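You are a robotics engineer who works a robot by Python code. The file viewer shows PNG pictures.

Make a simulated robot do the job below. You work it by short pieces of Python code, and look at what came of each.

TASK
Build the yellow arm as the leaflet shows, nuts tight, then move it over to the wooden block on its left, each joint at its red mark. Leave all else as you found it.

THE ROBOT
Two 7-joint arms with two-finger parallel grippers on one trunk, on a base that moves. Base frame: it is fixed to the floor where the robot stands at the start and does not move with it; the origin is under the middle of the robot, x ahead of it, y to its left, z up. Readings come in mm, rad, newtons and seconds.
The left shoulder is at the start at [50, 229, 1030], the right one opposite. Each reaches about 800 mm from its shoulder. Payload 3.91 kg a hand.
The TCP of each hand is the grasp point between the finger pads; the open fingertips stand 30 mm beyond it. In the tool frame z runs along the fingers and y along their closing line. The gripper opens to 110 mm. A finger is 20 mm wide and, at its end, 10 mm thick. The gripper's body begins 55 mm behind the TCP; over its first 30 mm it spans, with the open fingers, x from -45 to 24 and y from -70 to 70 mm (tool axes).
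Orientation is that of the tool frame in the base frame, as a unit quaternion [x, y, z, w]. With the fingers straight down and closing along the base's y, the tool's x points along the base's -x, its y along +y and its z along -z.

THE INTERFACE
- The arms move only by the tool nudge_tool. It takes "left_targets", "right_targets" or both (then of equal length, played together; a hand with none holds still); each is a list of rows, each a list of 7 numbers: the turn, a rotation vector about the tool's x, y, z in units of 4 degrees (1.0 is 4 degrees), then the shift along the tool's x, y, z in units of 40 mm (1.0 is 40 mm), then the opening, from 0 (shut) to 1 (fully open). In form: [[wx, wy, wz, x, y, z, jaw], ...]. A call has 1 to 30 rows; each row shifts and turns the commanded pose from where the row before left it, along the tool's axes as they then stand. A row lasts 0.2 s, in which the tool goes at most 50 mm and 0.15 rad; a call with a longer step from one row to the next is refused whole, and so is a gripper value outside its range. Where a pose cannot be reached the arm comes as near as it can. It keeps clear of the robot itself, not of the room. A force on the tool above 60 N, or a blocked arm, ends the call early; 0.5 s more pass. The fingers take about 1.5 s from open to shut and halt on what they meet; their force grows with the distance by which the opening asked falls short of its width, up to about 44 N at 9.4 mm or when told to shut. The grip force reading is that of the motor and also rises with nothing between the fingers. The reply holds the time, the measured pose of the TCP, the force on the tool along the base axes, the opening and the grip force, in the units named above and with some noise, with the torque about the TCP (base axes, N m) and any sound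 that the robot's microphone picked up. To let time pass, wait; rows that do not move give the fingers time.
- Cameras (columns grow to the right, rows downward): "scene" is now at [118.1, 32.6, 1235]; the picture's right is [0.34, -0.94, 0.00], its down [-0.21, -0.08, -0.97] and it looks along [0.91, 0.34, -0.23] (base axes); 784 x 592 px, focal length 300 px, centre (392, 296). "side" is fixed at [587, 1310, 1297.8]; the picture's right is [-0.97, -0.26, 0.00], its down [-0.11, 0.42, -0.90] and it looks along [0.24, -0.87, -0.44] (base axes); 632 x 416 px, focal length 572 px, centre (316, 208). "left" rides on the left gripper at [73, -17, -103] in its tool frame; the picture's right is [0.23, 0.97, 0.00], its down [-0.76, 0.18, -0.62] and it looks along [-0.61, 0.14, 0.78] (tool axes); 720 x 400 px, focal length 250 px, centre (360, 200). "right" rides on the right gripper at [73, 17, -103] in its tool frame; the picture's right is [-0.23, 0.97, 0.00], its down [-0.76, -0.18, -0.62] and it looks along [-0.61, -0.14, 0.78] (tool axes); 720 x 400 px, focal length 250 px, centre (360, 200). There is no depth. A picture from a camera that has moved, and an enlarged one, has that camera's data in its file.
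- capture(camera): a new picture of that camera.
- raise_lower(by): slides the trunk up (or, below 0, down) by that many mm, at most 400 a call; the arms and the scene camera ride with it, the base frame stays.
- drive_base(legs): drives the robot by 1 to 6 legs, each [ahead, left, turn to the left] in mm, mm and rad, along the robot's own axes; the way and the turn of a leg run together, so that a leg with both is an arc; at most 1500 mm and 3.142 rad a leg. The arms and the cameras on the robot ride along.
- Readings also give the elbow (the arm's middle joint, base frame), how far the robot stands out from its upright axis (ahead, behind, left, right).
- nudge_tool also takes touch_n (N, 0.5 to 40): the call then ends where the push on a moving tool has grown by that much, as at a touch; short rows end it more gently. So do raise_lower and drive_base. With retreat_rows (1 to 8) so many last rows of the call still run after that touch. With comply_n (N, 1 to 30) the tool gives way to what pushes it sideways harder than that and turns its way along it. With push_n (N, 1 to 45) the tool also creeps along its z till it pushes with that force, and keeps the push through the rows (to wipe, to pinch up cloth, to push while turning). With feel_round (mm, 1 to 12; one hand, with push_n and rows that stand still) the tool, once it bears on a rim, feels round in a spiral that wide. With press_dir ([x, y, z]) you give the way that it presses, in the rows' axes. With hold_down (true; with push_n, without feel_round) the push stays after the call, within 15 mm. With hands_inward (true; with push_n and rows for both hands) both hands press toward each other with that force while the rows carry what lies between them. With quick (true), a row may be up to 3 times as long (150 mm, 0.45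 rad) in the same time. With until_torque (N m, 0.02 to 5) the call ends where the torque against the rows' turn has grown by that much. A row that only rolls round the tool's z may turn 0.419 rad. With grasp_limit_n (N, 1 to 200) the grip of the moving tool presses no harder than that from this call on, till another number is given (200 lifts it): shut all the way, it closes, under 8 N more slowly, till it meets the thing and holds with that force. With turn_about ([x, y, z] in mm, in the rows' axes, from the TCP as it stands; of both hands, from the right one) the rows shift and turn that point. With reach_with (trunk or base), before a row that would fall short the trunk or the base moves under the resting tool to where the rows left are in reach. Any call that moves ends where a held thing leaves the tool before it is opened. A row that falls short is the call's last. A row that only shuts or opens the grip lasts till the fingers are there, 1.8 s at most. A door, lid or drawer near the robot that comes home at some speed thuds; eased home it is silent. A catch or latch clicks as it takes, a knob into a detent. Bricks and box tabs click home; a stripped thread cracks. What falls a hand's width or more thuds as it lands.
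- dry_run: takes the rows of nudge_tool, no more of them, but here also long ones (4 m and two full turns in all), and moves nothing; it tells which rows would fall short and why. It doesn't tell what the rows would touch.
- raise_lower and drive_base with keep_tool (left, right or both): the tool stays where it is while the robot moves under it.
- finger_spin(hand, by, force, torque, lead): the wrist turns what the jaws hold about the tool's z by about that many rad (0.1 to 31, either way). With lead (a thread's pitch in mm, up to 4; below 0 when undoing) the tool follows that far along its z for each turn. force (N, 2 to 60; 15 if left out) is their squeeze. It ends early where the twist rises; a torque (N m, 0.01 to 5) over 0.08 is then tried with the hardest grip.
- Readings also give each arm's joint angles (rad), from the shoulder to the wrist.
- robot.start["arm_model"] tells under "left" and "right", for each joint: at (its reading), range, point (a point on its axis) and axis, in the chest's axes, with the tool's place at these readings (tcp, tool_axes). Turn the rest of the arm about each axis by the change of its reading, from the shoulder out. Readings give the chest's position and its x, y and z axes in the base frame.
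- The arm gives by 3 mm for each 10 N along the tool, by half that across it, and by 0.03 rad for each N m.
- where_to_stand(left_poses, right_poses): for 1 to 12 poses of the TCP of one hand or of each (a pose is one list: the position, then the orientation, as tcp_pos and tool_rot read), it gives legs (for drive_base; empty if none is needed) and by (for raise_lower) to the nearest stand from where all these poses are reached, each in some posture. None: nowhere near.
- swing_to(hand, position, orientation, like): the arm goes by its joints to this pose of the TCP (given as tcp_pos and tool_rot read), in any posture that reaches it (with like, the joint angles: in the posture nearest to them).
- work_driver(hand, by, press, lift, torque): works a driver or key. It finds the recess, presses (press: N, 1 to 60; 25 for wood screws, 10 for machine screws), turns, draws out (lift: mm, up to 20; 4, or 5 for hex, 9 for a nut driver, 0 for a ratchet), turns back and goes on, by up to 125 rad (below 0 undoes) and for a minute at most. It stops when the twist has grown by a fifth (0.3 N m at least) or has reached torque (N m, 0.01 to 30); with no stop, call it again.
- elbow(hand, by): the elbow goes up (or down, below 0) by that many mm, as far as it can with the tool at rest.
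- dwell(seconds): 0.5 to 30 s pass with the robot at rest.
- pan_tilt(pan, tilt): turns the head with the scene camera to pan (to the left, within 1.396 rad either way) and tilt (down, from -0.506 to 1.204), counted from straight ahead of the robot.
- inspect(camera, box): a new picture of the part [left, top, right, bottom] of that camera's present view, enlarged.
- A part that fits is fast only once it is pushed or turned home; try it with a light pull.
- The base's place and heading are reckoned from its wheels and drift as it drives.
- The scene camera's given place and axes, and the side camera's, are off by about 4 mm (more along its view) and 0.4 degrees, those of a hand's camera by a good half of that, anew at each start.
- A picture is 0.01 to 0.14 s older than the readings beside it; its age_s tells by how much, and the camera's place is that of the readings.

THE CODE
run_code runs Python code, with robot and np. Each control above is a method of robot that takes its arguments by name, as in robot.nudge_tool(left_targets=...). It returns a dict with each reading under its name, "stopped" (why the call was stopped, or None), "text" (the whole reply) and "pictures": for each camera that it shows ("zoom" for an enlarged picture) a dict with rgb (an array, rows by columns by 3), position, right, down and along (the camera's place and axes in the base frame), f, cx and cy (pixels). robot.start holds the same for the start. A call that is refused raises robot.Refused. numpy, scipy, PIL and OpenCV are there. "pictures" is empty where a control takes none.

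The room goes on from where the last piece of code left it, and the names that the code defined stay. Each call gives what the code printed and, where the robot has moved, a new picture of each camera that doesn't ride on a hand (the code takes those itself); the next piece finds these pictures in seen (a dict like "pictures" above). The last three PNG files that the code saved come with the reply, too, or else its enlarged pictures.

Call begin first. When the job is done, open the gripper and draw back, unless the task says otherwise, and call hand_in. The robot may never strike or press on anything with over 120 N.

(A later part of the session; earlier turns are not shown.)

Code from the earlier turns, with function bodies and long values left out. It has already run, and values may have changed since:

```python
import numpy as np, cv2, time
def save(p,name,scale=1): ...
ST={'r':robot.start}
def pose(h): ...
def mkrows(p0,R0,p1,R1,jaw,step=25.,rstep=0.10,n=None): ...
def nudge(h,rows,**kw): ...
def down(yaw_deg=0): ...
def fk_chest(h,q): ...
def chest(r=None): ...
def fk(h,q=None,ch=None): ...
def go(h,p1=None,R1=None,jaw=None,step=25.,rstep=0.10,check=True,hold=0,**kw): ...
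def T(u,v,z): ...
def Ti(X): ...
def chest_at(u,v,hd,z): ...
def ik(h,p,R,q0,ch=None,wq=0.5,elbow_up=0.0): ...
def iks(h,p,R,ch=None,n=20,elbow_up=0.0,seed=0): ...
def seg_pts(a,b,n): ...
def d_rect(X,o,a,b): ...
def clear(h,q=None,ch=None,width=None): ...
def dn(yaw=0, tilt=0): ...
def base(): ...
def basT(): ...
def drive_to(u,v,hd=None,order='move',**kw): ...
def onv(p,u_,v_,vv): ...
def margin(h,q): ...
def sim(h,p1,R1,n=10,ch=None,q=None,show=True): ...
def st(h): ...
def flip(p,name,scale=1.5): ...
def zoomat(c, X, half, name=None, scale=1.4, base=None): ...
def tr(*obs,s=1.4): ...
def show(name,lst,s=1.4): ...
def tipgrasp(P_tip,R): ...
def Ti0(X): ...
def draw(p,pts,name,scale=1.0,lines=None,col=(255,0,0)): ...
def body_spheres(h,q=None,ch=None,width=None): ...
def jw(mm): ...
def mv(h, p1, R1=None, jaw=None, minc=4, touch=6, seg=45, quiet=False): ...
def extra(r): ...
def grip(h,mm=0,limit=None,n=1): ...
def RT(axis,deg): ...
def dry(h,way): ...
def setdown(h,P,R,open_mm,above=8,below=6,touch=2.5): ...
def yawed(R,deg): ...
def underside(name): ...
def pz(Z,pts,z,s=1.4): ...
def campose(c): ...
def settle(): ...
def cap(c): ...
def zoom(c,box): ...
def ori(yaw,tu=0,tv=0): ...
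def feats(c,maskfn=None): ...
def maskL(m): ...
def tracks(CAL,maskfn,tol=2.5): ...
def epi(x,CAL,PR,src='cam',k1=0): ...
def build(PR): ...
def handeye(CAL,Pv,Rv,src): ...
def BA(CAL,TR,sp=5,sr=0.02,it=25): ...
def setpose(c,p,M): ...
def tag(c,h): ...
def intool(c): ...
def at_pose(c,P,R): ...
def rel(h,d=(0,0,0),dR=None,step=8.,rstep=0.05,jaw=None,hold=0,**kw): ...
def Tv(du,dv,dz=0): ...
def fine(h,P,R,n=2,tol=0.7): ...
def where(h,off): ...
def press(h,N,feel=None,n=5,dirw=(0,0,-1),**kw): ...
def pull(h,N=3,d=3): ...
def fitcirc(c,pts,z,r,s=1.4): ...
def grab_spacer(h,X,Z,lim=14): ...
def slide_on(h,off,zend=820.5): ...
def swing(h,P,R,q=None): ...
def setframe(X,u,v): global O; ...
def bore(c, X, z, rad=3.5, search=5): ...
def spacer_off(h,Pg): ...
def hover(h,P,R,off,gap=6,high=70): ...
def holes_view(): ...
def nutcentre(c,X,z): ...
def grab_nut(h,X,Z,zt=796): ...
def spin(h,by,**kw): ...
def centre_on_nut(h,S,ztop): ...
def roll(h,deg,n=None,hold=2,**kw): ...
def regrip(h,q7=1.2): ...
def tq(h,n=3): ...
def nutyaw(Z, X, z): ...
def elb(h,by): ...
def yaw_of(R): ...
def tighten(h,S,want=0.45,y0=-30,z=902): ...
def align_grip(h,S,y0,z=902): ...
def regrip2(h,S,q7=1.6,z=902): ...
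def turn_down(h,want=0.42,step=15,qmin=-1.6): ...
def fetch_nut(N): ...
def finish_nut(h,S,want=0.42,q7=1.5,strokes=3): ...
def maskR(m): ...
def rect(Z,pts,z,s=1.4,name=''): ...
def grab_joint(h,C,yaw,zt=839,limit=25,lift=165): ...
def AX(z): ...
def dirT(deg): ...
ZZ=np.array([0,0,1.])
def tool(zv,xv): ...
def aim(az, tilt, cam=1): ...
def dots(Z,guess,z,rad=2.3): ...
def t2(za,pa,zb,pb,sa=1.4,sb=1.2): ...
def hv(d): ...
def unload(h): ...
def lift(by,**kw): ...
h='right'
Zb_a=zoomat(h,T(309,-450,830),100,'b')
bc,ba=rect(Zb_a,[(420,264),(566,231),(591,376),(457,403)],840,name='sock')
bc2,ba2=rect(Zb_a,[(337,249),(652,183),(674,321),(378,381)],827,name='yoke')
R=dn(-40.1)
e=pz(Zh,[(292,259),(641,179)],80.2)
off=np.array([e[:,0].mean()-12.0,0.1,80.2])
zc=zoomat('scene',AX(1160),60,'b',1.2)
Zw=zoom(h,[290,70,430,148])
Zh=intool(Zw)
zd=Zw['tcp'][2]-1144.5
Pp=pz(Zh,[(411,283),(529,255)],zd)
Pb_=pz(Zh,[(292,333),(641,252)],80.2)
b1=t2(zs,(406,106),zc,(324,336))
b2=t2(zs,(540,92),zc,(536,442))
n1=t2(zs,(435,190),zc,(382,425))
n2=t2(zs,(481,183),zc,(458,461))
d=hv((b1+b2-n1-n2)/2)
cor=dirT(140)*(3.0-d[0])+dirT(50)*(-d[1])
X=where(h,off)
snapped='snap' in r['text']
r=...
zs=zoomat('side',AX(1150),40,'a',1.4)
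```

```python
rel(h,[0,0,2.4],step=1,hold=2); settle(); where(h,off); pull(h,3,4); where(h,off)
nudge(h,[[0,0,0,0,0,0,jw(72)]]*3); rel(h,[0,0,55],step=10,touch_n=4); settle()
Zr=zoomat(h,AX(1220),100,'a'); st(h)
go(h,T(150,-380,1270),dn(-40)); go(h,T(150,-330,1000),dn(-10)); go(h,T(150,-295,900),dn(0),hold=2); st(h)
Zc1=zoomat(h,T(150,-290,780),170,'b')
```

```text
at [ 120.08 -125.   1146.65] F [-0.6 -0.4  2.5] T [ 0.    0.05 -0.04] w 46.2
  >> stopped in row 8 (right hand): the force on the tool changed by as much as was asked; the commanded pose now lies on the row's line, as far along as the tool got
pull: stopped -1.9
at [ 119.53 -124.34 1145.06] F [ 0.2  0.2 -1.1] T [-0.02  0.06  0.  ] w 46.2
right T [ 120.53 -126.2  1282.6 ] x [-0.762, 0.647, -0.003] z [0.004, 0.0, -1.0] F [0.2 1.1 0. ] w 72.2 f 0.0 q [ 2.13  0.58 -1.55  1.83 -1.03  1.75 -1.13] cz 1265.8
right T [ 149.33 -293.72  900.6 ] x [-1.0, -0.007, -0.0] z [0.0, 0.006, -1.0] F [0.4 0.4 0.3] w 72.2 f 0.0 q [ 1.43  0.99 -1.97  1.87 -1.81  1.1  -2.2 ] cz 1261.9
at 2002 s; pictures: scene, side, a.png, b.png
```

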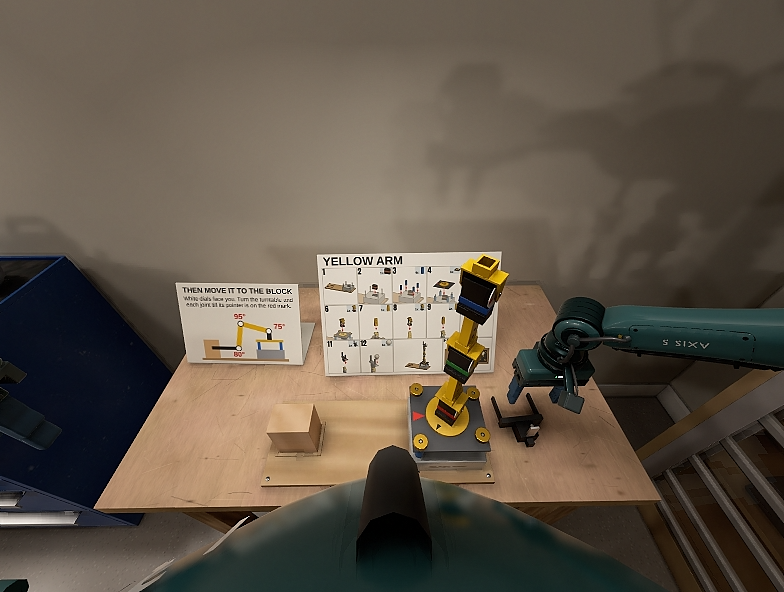

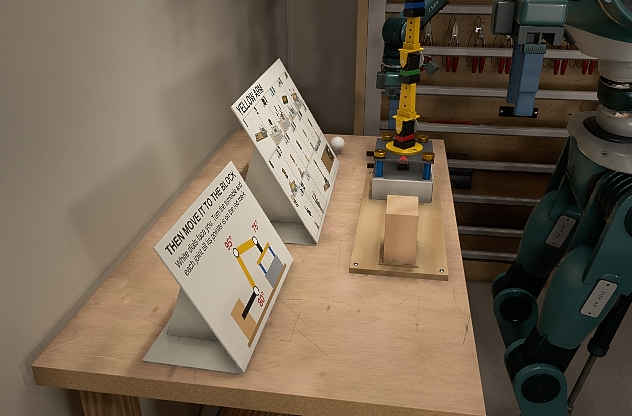

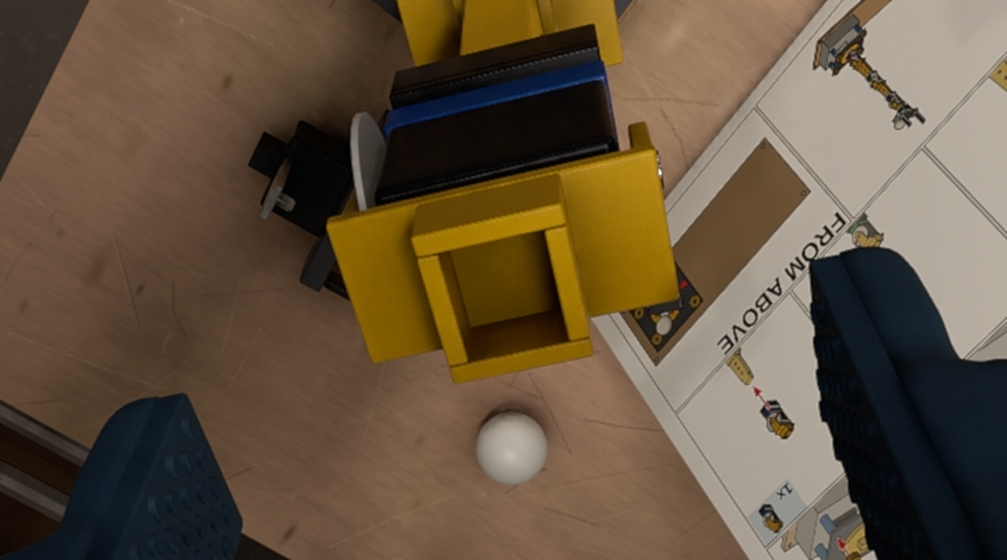

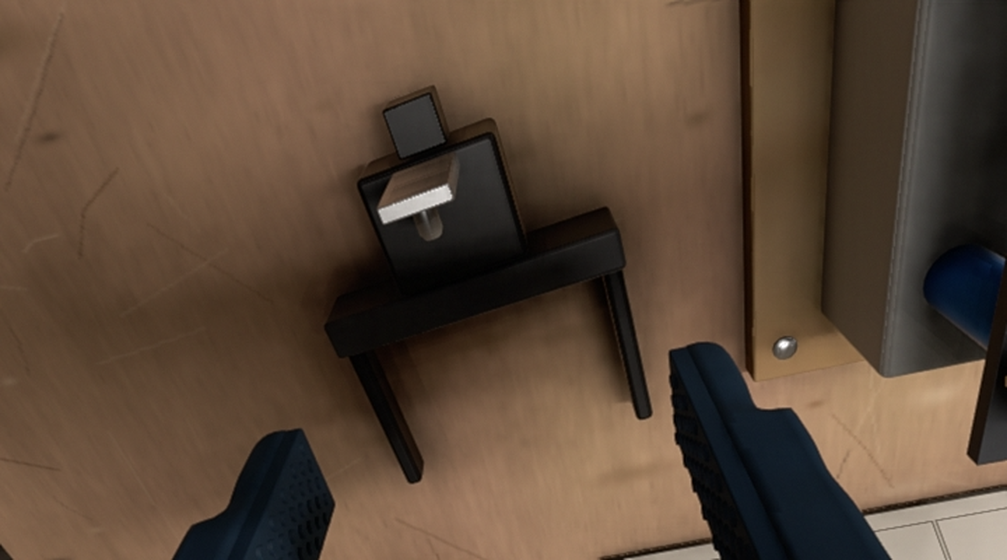

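```python
sc3,sa3=rect(Zr,[(412,238),(564,205),(592,356),(454,383)],1225.4,name='sock')
go(h,T(140,-330,890),dn(-75),hold=2); Zc2=zoomat(h,T(150,-290,780),170,'a')
go(h,T(125,-310,890),dn(-170),hold=2); Zc3=zoomat(h,T(140,-290,780),170,'b'); st(h)
```

```text
sock centre [ 119.47 -125.19 1225.4 ] len [20.36 22.03 19.9  21.93] ang [  49.35  -41.67 -130.92  139.53] mean 49.06
right T [ 125.87 -310.79  891.4 ] x [0.986, 0.169, 0.003] z [0.002, 0.004, -1.0] F [0.4 0.3 0.4] w 72.2 f 0.3 q [ 1.24  1.09 -1.78  1.93 -1.92  1.16  0.76] cz 1263.9
at 2009 s; pictures: scene, side, a.png, b.png
```

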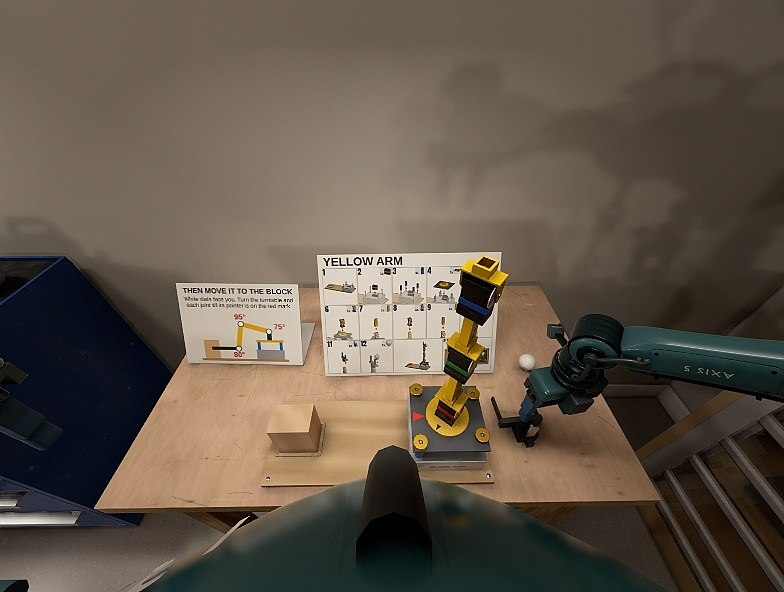

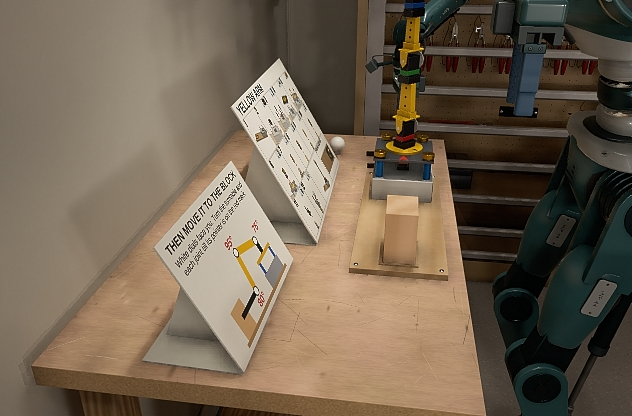

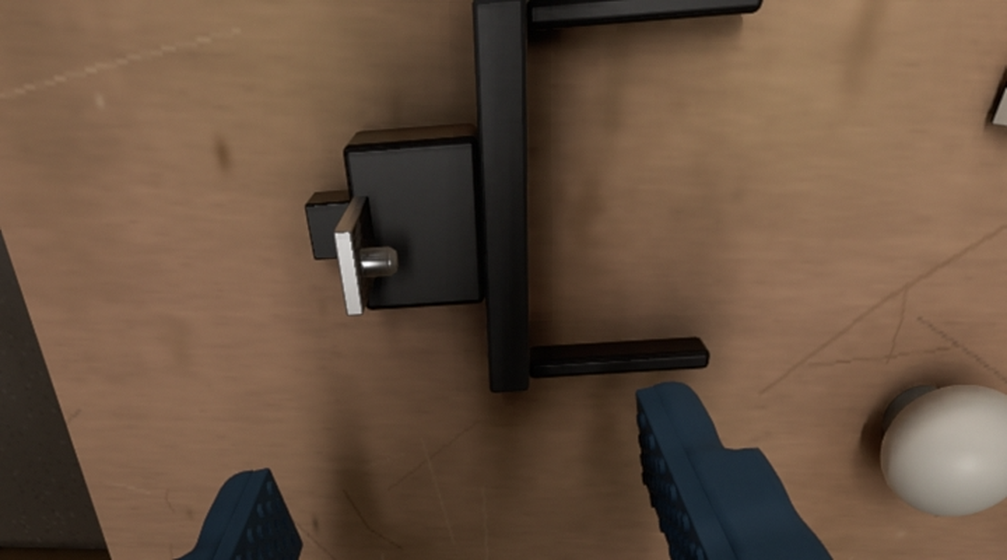

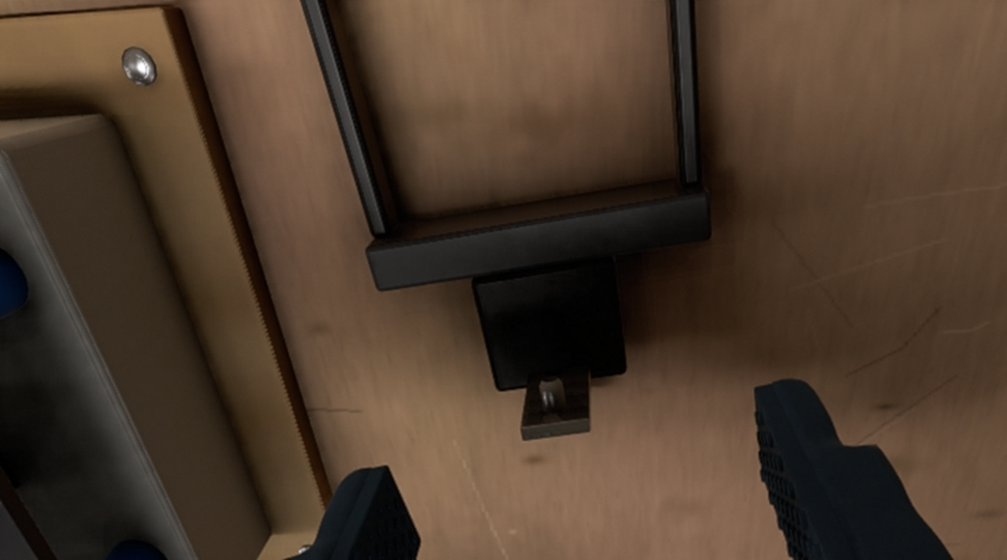

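```python
A,B,C=Zc1,Zc2,Zc3
hub=show('hub',[[(A,492,135),(B,345,152),(C,498,390)],[(A,524,250),(B,476,141),(C,474,281)],[(A,400,292),(B,482,300),(C,613,260)],[(A,359,183),(B,368,307),(C,626,373)]])
bar=show('bar',[[(A,620,229),(C,379,290)],[(A,624,268),(C,367,252)],[(A,340,357),(B,528,389),(C,708,196)],[(A,326,325),(B,491,391),(C,710,238)]])
brk=show('brk',[[(A,448,183),(B,335,234),(C,523,439)],[(A,453,198),(B,351,233),(C,521,427)],[(A,383,223),(B,362,313),(C,589,419)],[(A,378,209),(B,346,315),(C,590,431)]])
ten=show('ten',[[(A,431,94),(B,306,207)],[(A,383,110),(B,314,259)]])
fin=show('fin',[[(A,415,480),(B,708,358)]]); pin=show('pin',[[(A,431,236),(B,397,261),(C,550,382)]])
```

```text
hub [ 111.01 -285.2   786.48] [0.09, 0.26, 0.23]
hub [ 141.84 -282.45  784.41] [0.43, 0.44, 0.31]
hub [ 145.23 -320.18  784.46] [0.62, 0.6, 0.19]
hub [ 114.3  -322.56  785.59] [0.14, 0.47, 0.46]
  centre [ 128.09 -302.6   785.23] len [31.02 37.88 31.04 37.52] ang [   5.09  -84.86 -175.59   95.03]
bar [ 141.24 -255.8   785.81] [0.38, 0.38]
bar [ 151.46 -255.83  788.08] [0.05, 0.05]
bar [ 159.72 -344.23  786.46] [0.27, 0.5, 0.32]
bar [ 149.38 -345.36  785.48] [0.21, 0.3, 0.22]
  centre [ 150.45 -300.31  786.46] len [10.47 88.8  10.45 89.93] ang [  -0.14  -84.66 -173.74   95.2 ]
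brk [ 112.64 -295.31  821.84] [0.23, 0.06, 0.27]
brk [ 115.95 -295.07  821.62] [0.19, 0.09, 0.2]
brk [ 117.39 -312.13  821.64] [0.3, 0.39, 0.15]
brk [ 114.08 -312.31  822.13] [0.24, 0.3, 0.09]
  centre [ 115.01 -303.7   821.81] len [ 3.33 17.12  3.34 17.07] ang [   4.07  -85.18 -176.87   94.87]
ten [  99.32 -298.67  781.44] [0.12, 0.12]
ten [ 100.05 -311.72  780.47] [0.13, 0.13]
  centre [  99.68 -305.2   780.95] len [13.1 13.1] ang [-86.79  93.21]
fin [ 213.03 -336.49  778.16] [0.49, 0.49]
pin [ 124.66 -302.81  814.28] [0.58, 0.57, 0.26]
at 2009 s; pictures: none, as the robot has not moved
```

```python
print(basT(), ST['r']['stands out'])
c0,C0=chest()
for du,dv in ((0,0),(0,-100),(0,-200),(60,-100),(60,-200)):
    ch=(c0+Tv(du,dv,0),C0)
    for tilt in (90,70):
        for cam in (1,-1):
            Rq=aim(140,tilt,cam); Pq=AX(1243)-Rq.apply([0,0,22])
            s=iks('right',Pq,Rq,ch,n=6)
            if s: print(du,dv,tilt,cam,round(s[0][0],2),s[0][1])
```

```text
(np.float64(-254.3045228677744), np.float64(-23.24056887906661), np.float64(0.04289624464913588)) [480.0, 295.0, 597.0, 562.0]
0 0 90 1 0.27 [ 1.49  0.72 -1.51  1.43 -0.06  1.74 -1.57]
0 0 90 -1 0.26 [ 1.37  0.71 -1.33  1.43 -0.15  1.75  1.66]
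0 0 70 1 0.3 [ 1.7   0.73 -1.6   1.47 -0.26  1.71 -1.55]
0 0 70 -1 0.27 [ 1.58  0.72 -1.41  1.47 -0.34  1.74  1.68]
0 -100 90 1 0.45 [ 1.51  0.5  -1.54  1.39 -0.05  1.55 -1.58]
0 -100 90 -1 0.44 [ 1.4   0.49 -1.37  1.39 -0.17  1.57  1.66]
0 -100 70 1 0.48 [ 1.73  0.49 -1.64  1.42 -0.22  1.53 -1.53]
0 -100 70 -1 0.45 [ 1.6   0.49 -1.46  1.42 -0.34  1.56  1.72]
0 -200 90 1 0.56 [ 1.52  0.23 -1.55  1.23 -0.05  1.45 -1.58]
0 -200 90 -1 0.55 [ 1.42  0.22 -1.4   1.23 -0.19  1.46  1.65]
0 -200 70 1 0.58 [ 1.73  0.22 -1.66  1.25 -0.19  1.43 -1.52]
0 -200 70 -1 0.58 [ 1.75  0.22 -1.68  1.25 -0.16  1.43  1.61]
60 -100 90 1 0.63 [ 1.51  0.62 -1.56  1.69 -0.05  1.38 -1.59]
60 -100 90 -1 0.62 [ 1.39  0.61 -1.39  1.69 -0.16  1.39  1.66]
60 -100 70 1 0.65 [ 1.75  0.61 -1.65  1.71 -0.21  1.36 -1.49]
60 -100 70 -1 0.62 [ 1.62  0.61 -1.47  1.71 -0.33  1.39  1.77]
60 -200 90 1 0.74 [ 1.53  0.34 -1.59  1.54 -0.02  1.24 -1.6 ]
60 -200 90 -1 0.73 [ 1.41  0.33 -1.43  1.54 -0.18  1.25  1.66]
60 -200 70 1 0.72 [ 1.78  0.32 -1.68  1.55 -0.15  1.23 -1.49]
60 -200 70 -1 0.72 [ 1.65  0.32 -1.51  1.55 -0.33  1.26  1.79]
at 2009 s; pictures: none, as the robot has not moved
```

```python
go(h,T(128,-325,905),dn(-90)); go(h,T(128,-303,880),dn(5),jaw=jw(62),hold=2); st(h)
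Zc4=zoomat(h,T(135,-302,785),130,'b')
print(Ti(pz(Zc4,[(500,280)],785)))
draw(Zc4,list(hub)+list(brk)+list(ten)+list(bar),'b',1.4)
```

```text
right T [ 129.65 -305.19  880.8 ] x [-0.996, -0.085, 0.006] z [-0.006, 0.0, -1.0] F [ 0.  -0.4  0.3] w 62.1 f 0.2 q [ 1.38  1.03 -2.    1.89 -1.88  1.06 -2.26] cz 1264.3
[[ 135.09 -302.67  785.  ]]
at 2016 s; pictures: scene, side, b.png
```

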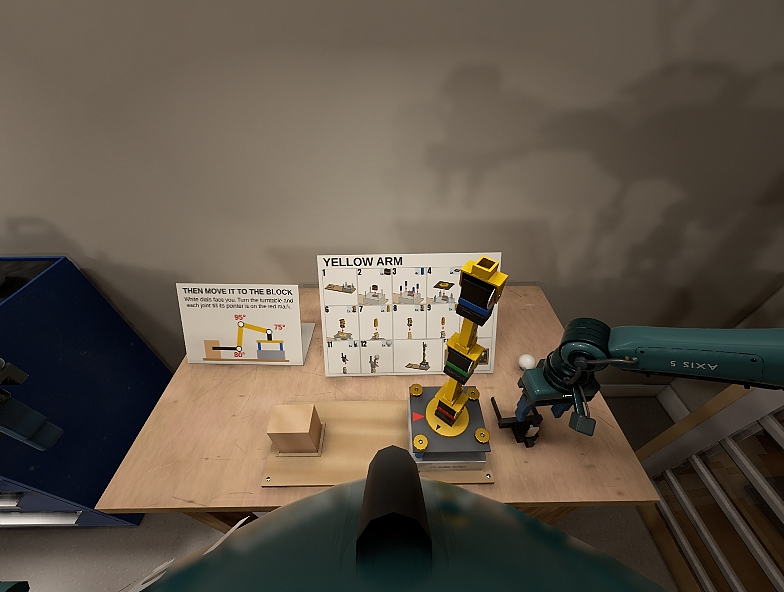

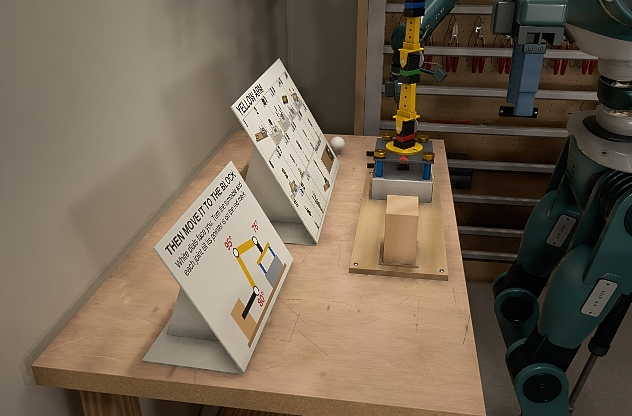

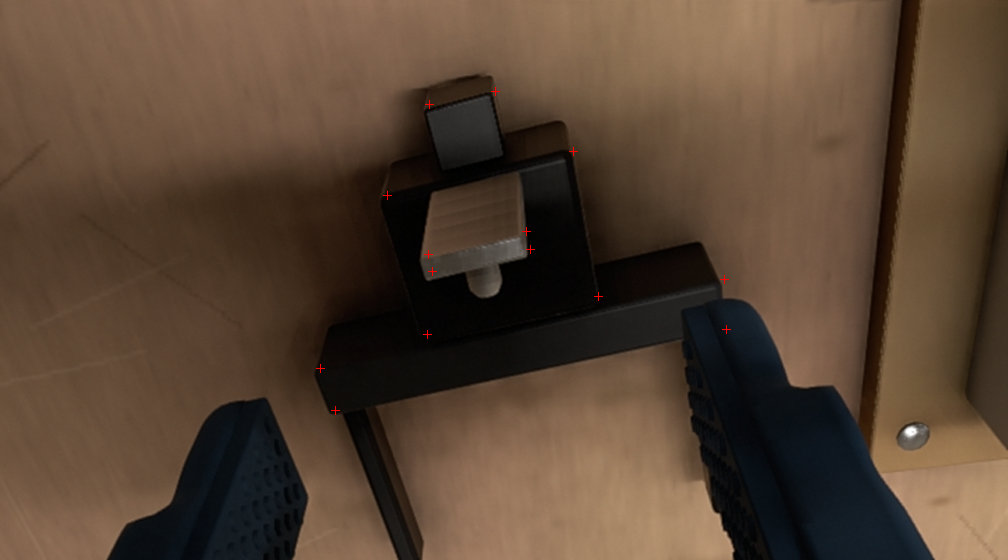

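```python
fine(h,T(128,-303.2,845),dn(5.0))
c=cap(h); r=rel(h,[0,0,794-c['tcp'][2]],step=6,touch_n=4); assert not r['stopped']
grip(h,0,35); c=cap(h); Pg=c['tcp']; Rg=c['R']; print(Ti(Pg))
Zg0=intool(zoom(h,[240,60,480,193])); save(Zg0,'b',1.4)
rel(h,[0,0,20],step=6); rel(h,Tv(20,-50,170),step=25); st(h)
Zg=intool(zoom(h,[240,60,480,193])); save(Zg,'a',1.4)
```

```text
grip 39.0 31.1 F [0.1, -1.0, -0.1] None
[ 129.18 -303.06  793.21]
right T [ 146.47 -353.89  982.4 ] x [-0.996, -0.087, 0.0] z [0.0, 0.0, -1.0] F [ 0.4  0.3 -0.4] w 39.0 f 31.6 q [ 1.57  1.21 -1.88  1.94 -1.68  1.28 -2.48] cz 1265.2
at 2026 s; pictures: scene, side, b.png, a.png
```

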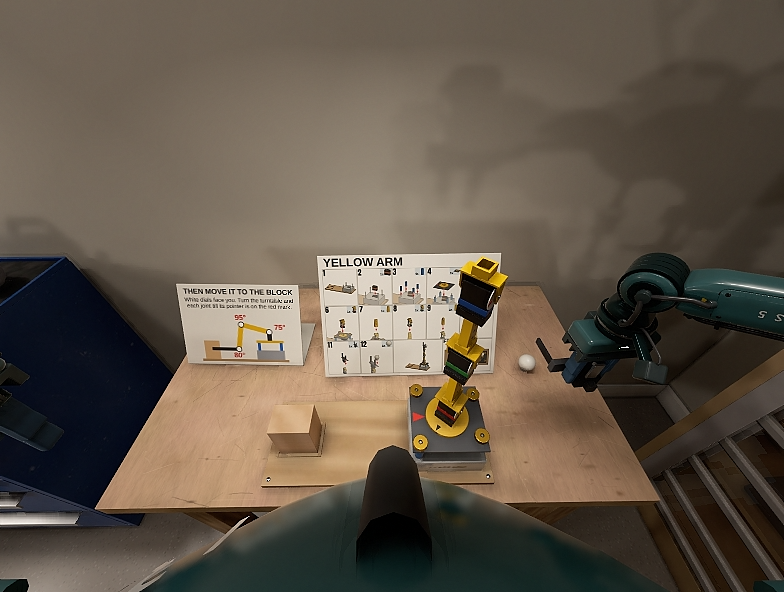

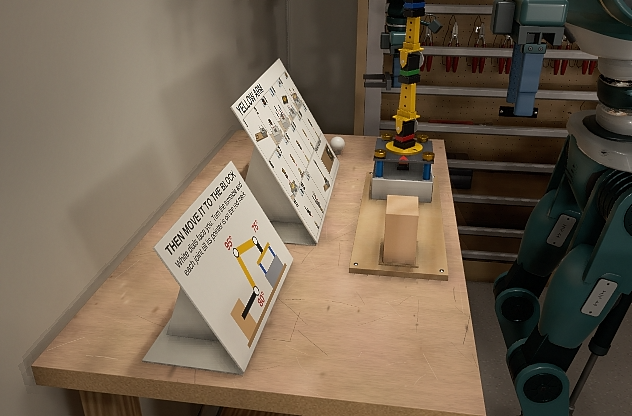

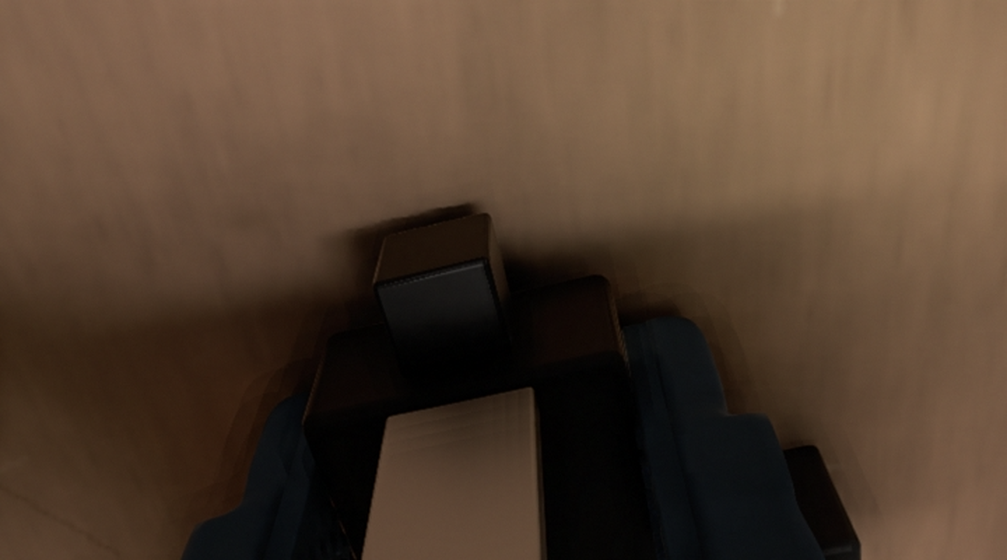

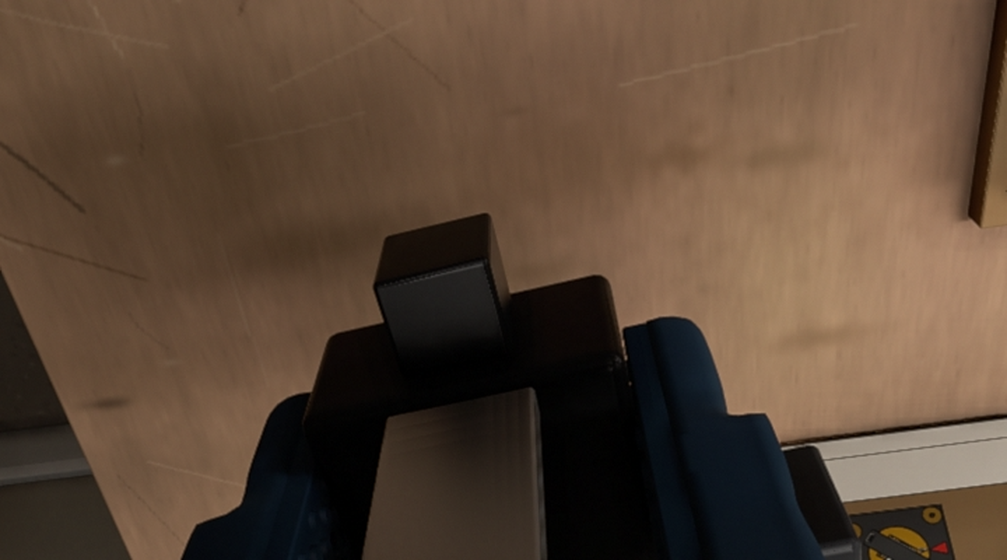

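```python
e1=pz(Zg,[(374,286),(489,259)],12.4); e2=pz(Zg,[(385,237),(489,212)],27.7); print(e1,e2)
off=np.array([(e1[:,0].mean()+e2[:,0].mean())/2,0.1,20.1]); print(off)
Rc=aim(140,90,-1); SK=T(119.6,-124.8,1225.4)
way=[(T(160,-370,1080),dn(-110)),(T(150,-370,1180),dn(-220)),(T(140,-300,1270),aim(140,45,-1)),(T(140,-200,1300),Rc),(SK+[0,0,35]-Rc.apply(off),Rc),(SK+[0,0,14]-Rc.apply(off),Rc)]
q=None
for P,R in way: q=sim(h,P,R,n=2,q=q)
print(dry(h,way))
```

```text
[[29.2  -6.84 12.4 ]
 [29.35  6.69 12.4 ]] [[29.27 -6.95 27.7 ]
 [29.41  6.5  27.7 ]]
[29.31  0.1  20.1 ]
1 [ 1.66  1.24 -1.82  1.95 -1.6   1.41 -1.53] 0.0 0.0 {'sign1': (214, 'finger'), 'sign2': (576, 'body'), 'wall': (389, 'body')}
2 [ 1.76  1.25 -1.77  1.92 -1.53  1.53 -0.56] 0.0 0.0 {'sign1': (241, 'finger'), 'sign2': (576, 'cam'), 'wall': (378, 'cam')}
1 [ 1.86  1.26 -1.73  1.93 -1.45  1.65  0.4 ] 0.0 0.0 {'sign1': (278, 'cam'), 'sign2': (619, 'body'), 'wall': (344, 'cam')}
2 [ 1.98  1.24 -1.71  1.9  -1.37  1.76  1.37] 0.0 0.0 {'sign1': (293, 'finger'), 'sign2': (636, 'body'), 'wall': (383, 'cam')}
1 [ 1.97  1.1  -1.67  1.64 -0.98  1.92  1.37] 0.0 0.0 {'sign1': (318, 'finger'), 'sign2': (626, 'finger'), 'wall': (358, 'cam')}
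2 [ 2.04  0.97 -1.82  1.43 -0.55  2.    1.39] 0.0 0.0 {'sign1': (329, 'cam'), 'sign2': (621, 'finger'), 'wall': (326, 'wristj')}
1 [ 1.91  0.88 -1.81  1.36 -0.19  1.98  1.48] 0.0 0.0 {'sign1': (283, 'cam'), 'sign2': (592, 'body'), 'wall': (296, 'wrist')}
2 [ 1.78  0.82 -1.79  1.39  0.14  1.89  1.53] 0.0 0.0 {'sign1': (259, 'cam'), 'sign2': (548, 'body'), 'wall': (284, 'wrist')}
1 [ 1.77  0.77 -1.79  1.42  0.14  1.81  1.51] 0.0 0.0 {'sign1': (256, 'wristj'), 'sign2': (524, 'body'), 'wall': (287, 'wrist')}
2 [ 1.76  0.72 -1.79  1.45  0.14  1.74  1.5 ] 0.0 0.0 {'sign1': (252, 'wristj'), 'sign2': (500, 'body'), 'wall': (289, 'wrist')}
1 [ 1.75  0.72 -1.79  1.45  0.13  1.73  1.48] 0.0 0.0 {'sign1': (243, 'wristj'), 'sign2': (494, 'body'), 'wall': (289, 'wrist')}
2 [ 1.73  0.72 -1.8   1.45  0.12  1.73  1.46] 0.0 0.0 {'sign1': (234, 'wristj'), 'sign2': (487, 'body'), 'wall': (289, 'wrist')}
every row is in reach
at 2026 s; pictures: scene, side
```

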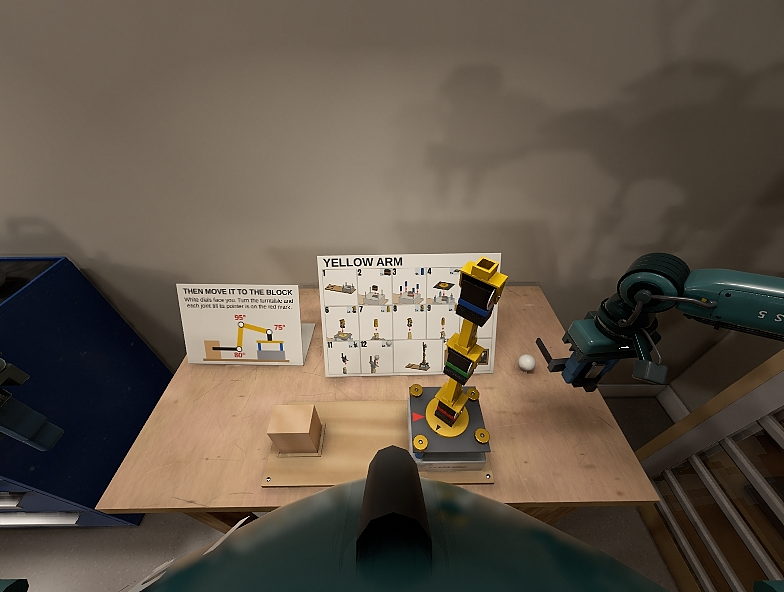

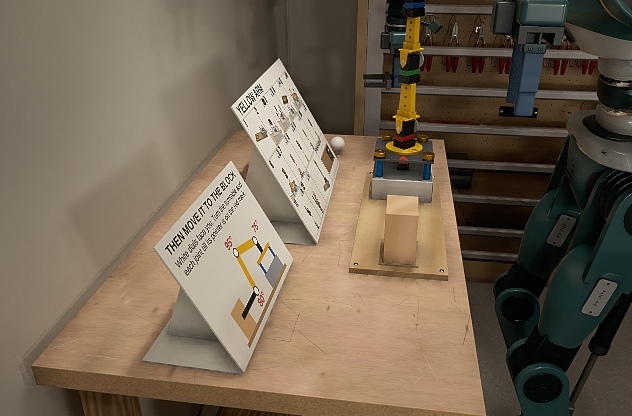

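```python
way[2]=(T(125,-260,1280),aim(140,45,-1)); way[3]=(T(135,-190,1300),Rc)
for P,R in way:
    r=go(h,P,R,step=20,rstep=0.09); print(np.array(r['right_joint angles']),Ti(r['right_elbow']))
    assert not r['stopped']
fine(h,SK+[0,0,4]-Rc.apply(off),Rc); st(h); where(h,off)
zc=zoomat('scene',AX(1240),60,'b',1.2); Zw=zoom(h,[270,30,450,130]); save(Zw,'a',1.4)
```

```text
[ 1.76  1.25 -1.79  1.92 -1.52  1.52 -0.56] [ -87.42 -539.21 1282.5 ]
[ 1.96  1.24 -1.7   1.91 -1.38  1.75  1.37] [ -91.82 -536.37 1308.8 ]
[ 1.95  0.95 -1.64  1.53 -0.54  1.95  1.56] [ -19.55 -491.32 1334.9 ]
[ 1.68  0.83 -1.63  1.42  0.08  1.84  1.6 ] [  20.96 -466.28 1288.  ]
[ 1.65  0.72 -1.62  1.44  0.06  1.74  1.58] [  40.03 -439.43 1284.4 ]
[ 1.61  0.72 -1.63  1.44  0.03  1.74  1.54] [  41.41 -439.69 1277.1 ]
right T [ 134.46 -135.29 1259.9 ] x [0.0, 0.0, -1.0] z [-0.763, 0.646, 0.0] F [ 0.7  0.3 -0.7] w 39.0 f 31.8 q [ 1.6   0.73 -1.64  1.45  0.02  1.72  1.52] cz 1265.6
at [ 119.43 -123.36 1230.32] F [ 0.7  0.3 -0.7] T [ 0.01 -0.01 -0.01] w 39.0
at 2043 s; pictures: scene, side, b.png, a.png
```

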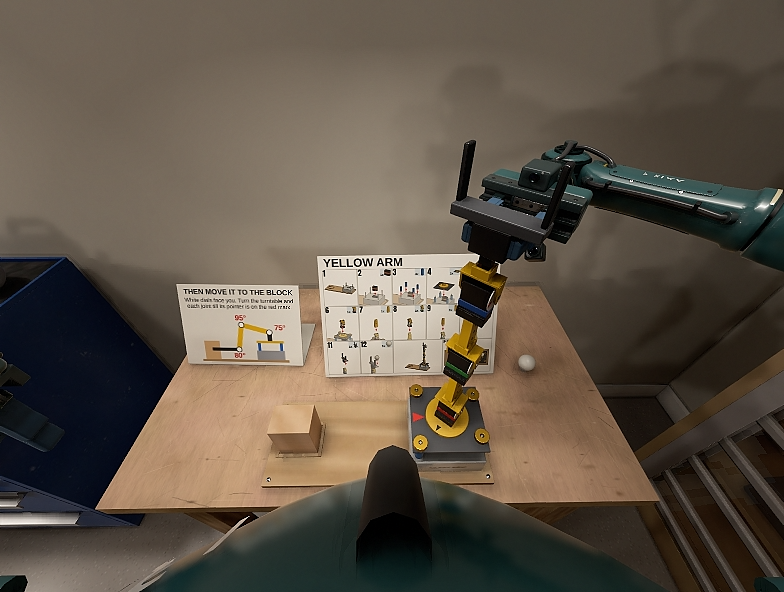

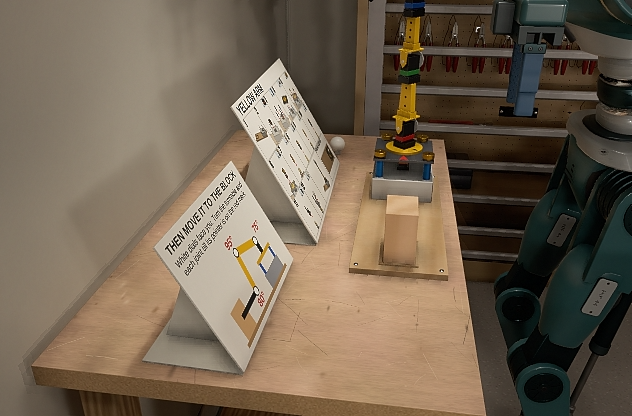

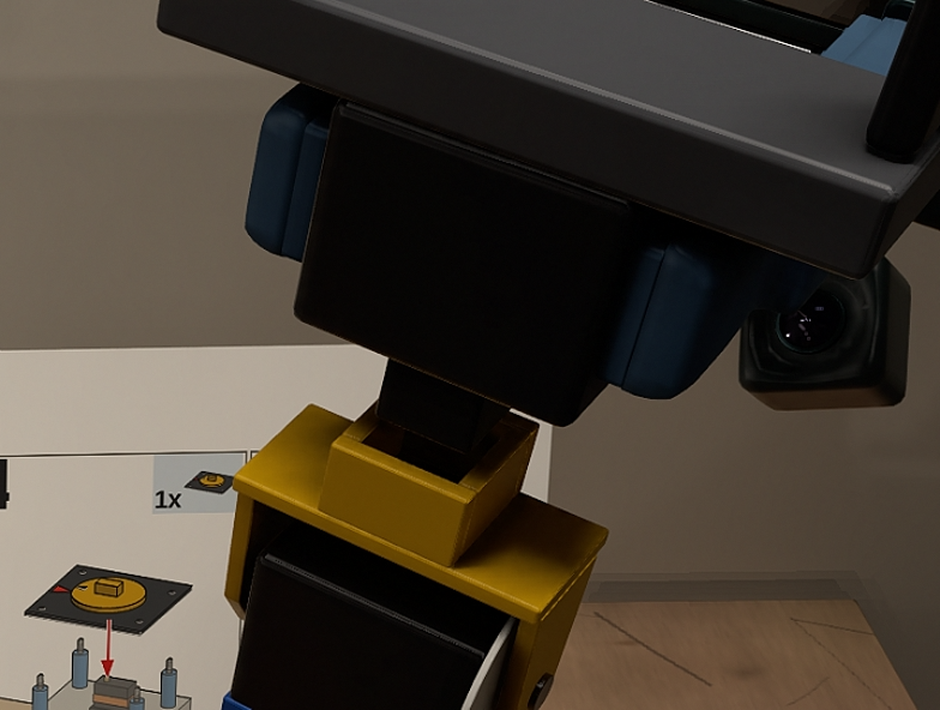

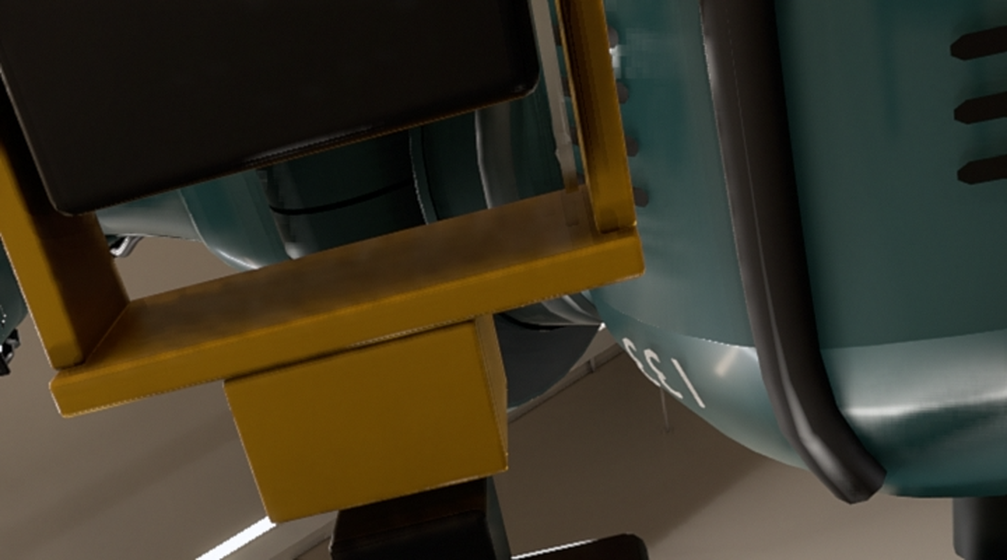

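```python
Zh=intool(Zw); e=pz(Zh,[(275,521),(507,468)],9.1); print(e, 'len',np.linalg.norm(e[1]-e[0]),'y',e[:,1].mean(),'gap',e[:,0].mean()-off[0])
gap=e[:,0].mean()-off[0]
sx=pz(zc,[(331,442),(470,501)],1225.4,1.2); tx=pz(zc,[(376,416),(472,454)],1225.4+gap,1.2)
print(hv(tx.mean(0)-sx.mean(0)),hv(sx[0]-sx[1]),hv(tx[0]-tx[1]), hv(Zw['R'].apply([0,1,0])))
```

```text
[[33.7  -9.87  9.1 ]
 [33.72  9.67  9.1 ]] len 19.538437260622818 y -0.10233863647315733 gap 4.400884848741946
[-3.64 -0.72  4.4 ] [ 0.36 20.72  0.  ] [ 0.61 13.99  0.  ] [ 0. -1.  0.]
at 2043 s; pictures: none, as the robot has not moved
```

```python
r=rel(h,[0,0,-20],step=1.5,touch_n=4); X=where(h,off); snapped='snap' in r['text']
if X[2]<1218 and not snapped:
    r=press(h,8,n=5); where(h,off)
zc=zoomat('scene',AX(1240),60,'b',1.2)
```

```text
>> stopped in row 6 (right hand): the force on the tool changed by as much as was asked; the commanded pose now lies on the row's line, as far along as the tool got
at [ 119.08 -125.   1226.09] F [-0.2 -0.4  1. ] T [-0.01  0.01  0.02] w 39.0
at 2045 s; pictures: scene, side, b.png
```

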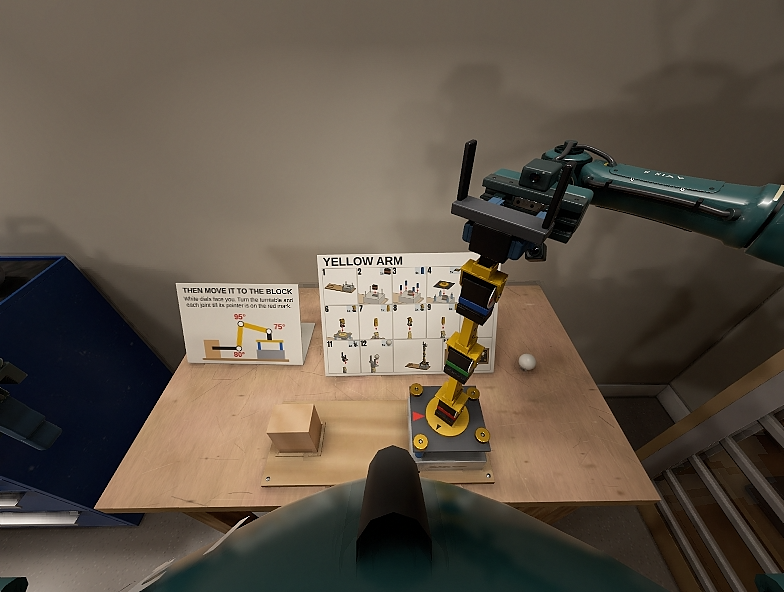

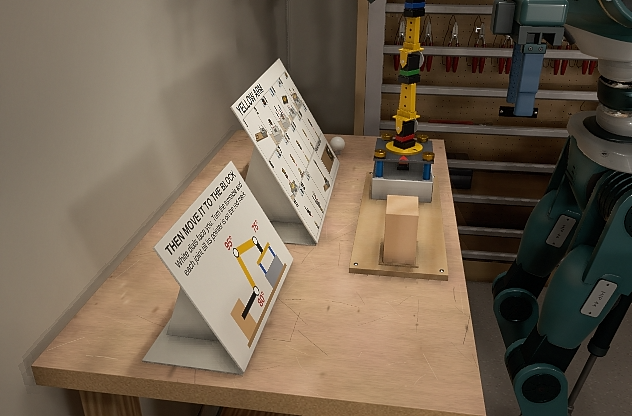

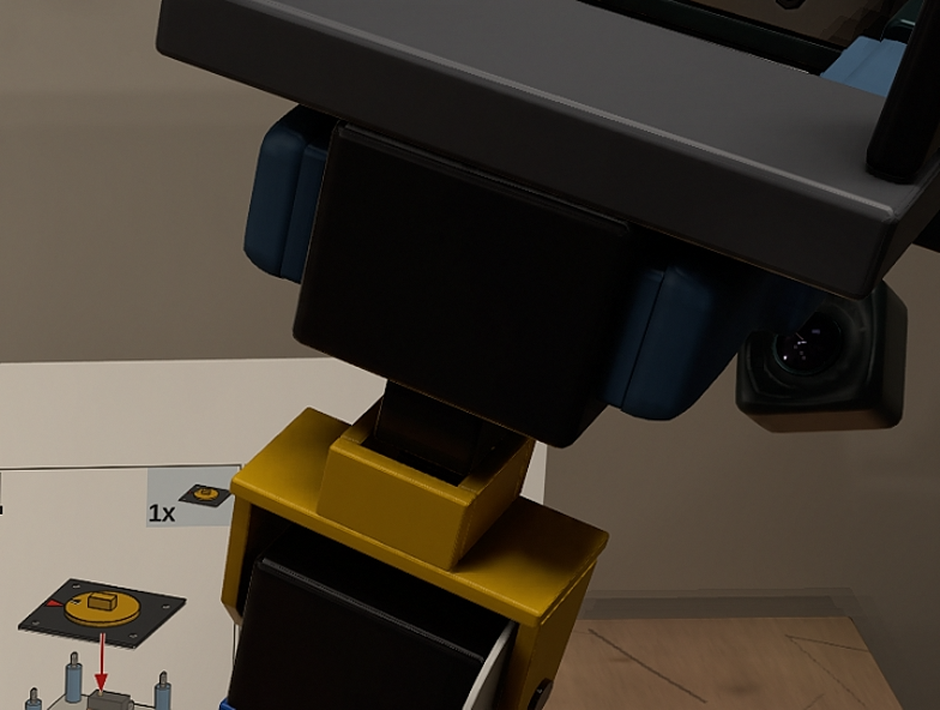

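```python
Zw=zoom(h,[300,85,420,152]); save(Zw,'a',1.4); Zh=intool(Zw)
zc=zoomat('scene',AX(1226),24,'b',1.2)
im=np.clip((zc['rgb'].astype(float)/255)**0.55*255,0,255); save(im,'b',1.2)
im=np.clip((Zw['rgb'].astype(float)/255)**0.55*255,0,255); save(im,'a',1.4)
```

```text
at 2045 s; pictures: b.png, a.png
```

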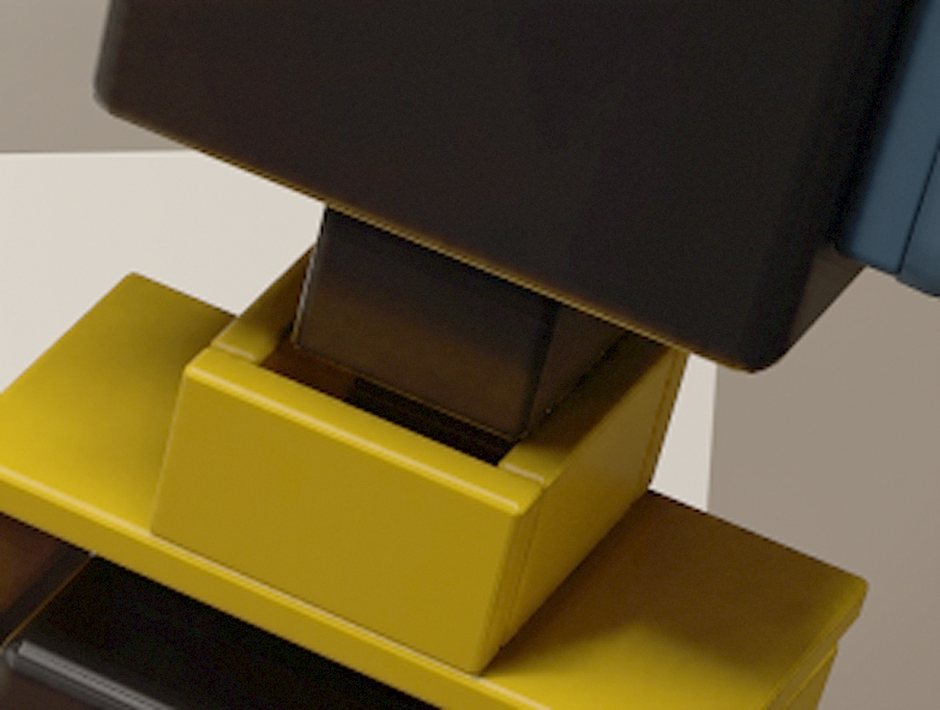

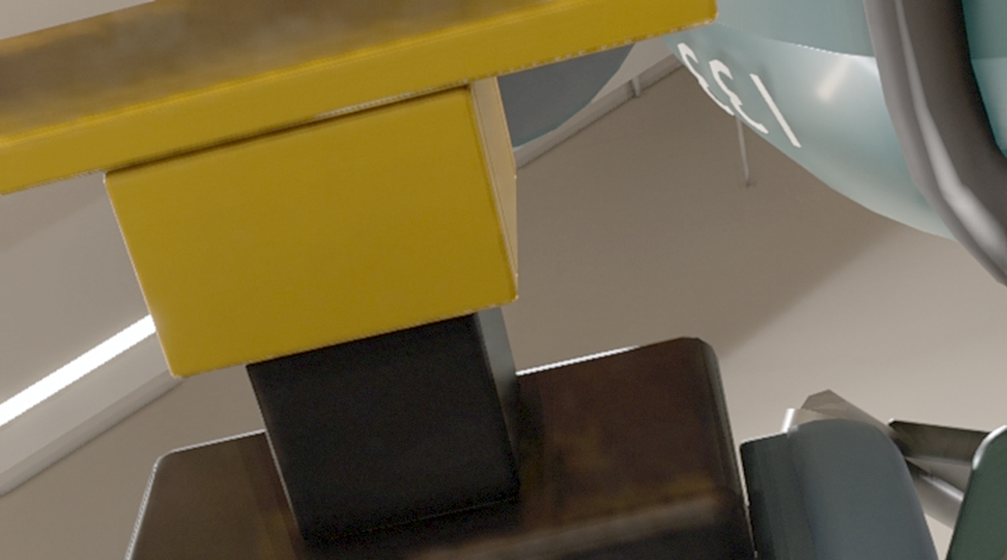

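```python
si=pz(zc,[(262,363),(496,465)],1225.4,1.2); tx=pz(zc,[(292,345),(519,441)],1225.4,1.2); so=pz(zc,[(186,372),(521,513)],1225.4,1.2)
print('to inner',hv(tx.mean(0)-si.mean(0)),'to outer',hv(tx.mean(0)-so.mean(0)),hv(si[0]-si[1]),hv(tx[0]-tx[1]),hv(so[0]-so[1]))
for zz in (9.1,10,11): e=pz(Zh,[(174,377),(518,298)],zz); print(zz,e,np.linalg.norm(e[1]-e[0]))
```

```text
to inner [-2.69 -0.24  0.  ] to outer [-5.94 -0.18  0.  ] [-0.13 14.32  0.  ] [ 0.06 13.82  0.  ] [ 0.32 20.17  0.  ]
9.1 [[ 30.31 -10.32   9.1 ]
 [ 30.44   9.46   9.1 ]] 19.778261030968686
10 [[ 29.97 -10.55  10.  ]
 [ 30.1    9.38  10.  ]] 19.937453912802745
11 [[ 29.6  -10.81  11.  ]
 [ 29.73   9.3   11.  ]] 20.114334892618363
at 2045 s; pictures: none, as the robot has not moved
```

```python
rel(h,dirT(140)*1.9+dirT(50)*0.35+ZZ*1.5,hold=1); where(h,off)
r=rel(h,[0,0,-17],step=1.5,touch_n=4); X=where(h,off); snapped='snap' in r['text']
if X[2]<1218 and not snapped:
    r=press(h,8,n=5); where(h,off)
def gam(p,name,scale,g=0.6): save(np.clip((p['rgb'].astype(float)/255)**g*255,0,255),name,scale)
zc=zoomat('scene',AX(1226),30); gam(zc,'b',1.2)
```

```text
at [ 117.71 -123.6  1228.22] F [ 0.1  0.2 -0.5] T [-0.01 -0.01  0.  ] w 39.0
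  >> heard: snap
  >> stopped in row 12 (right hand): the force on the tool changed by as much as was asked; the commanded pose now lies on the row's line, as far along as the tool got
at [ 117.65 -123.38 1213.92] F [ 0.2 -0.6  0.5] T [-0.05  0.    0.  ] w 39.0
at 2048 s; pictures: scene, side, b.png
```

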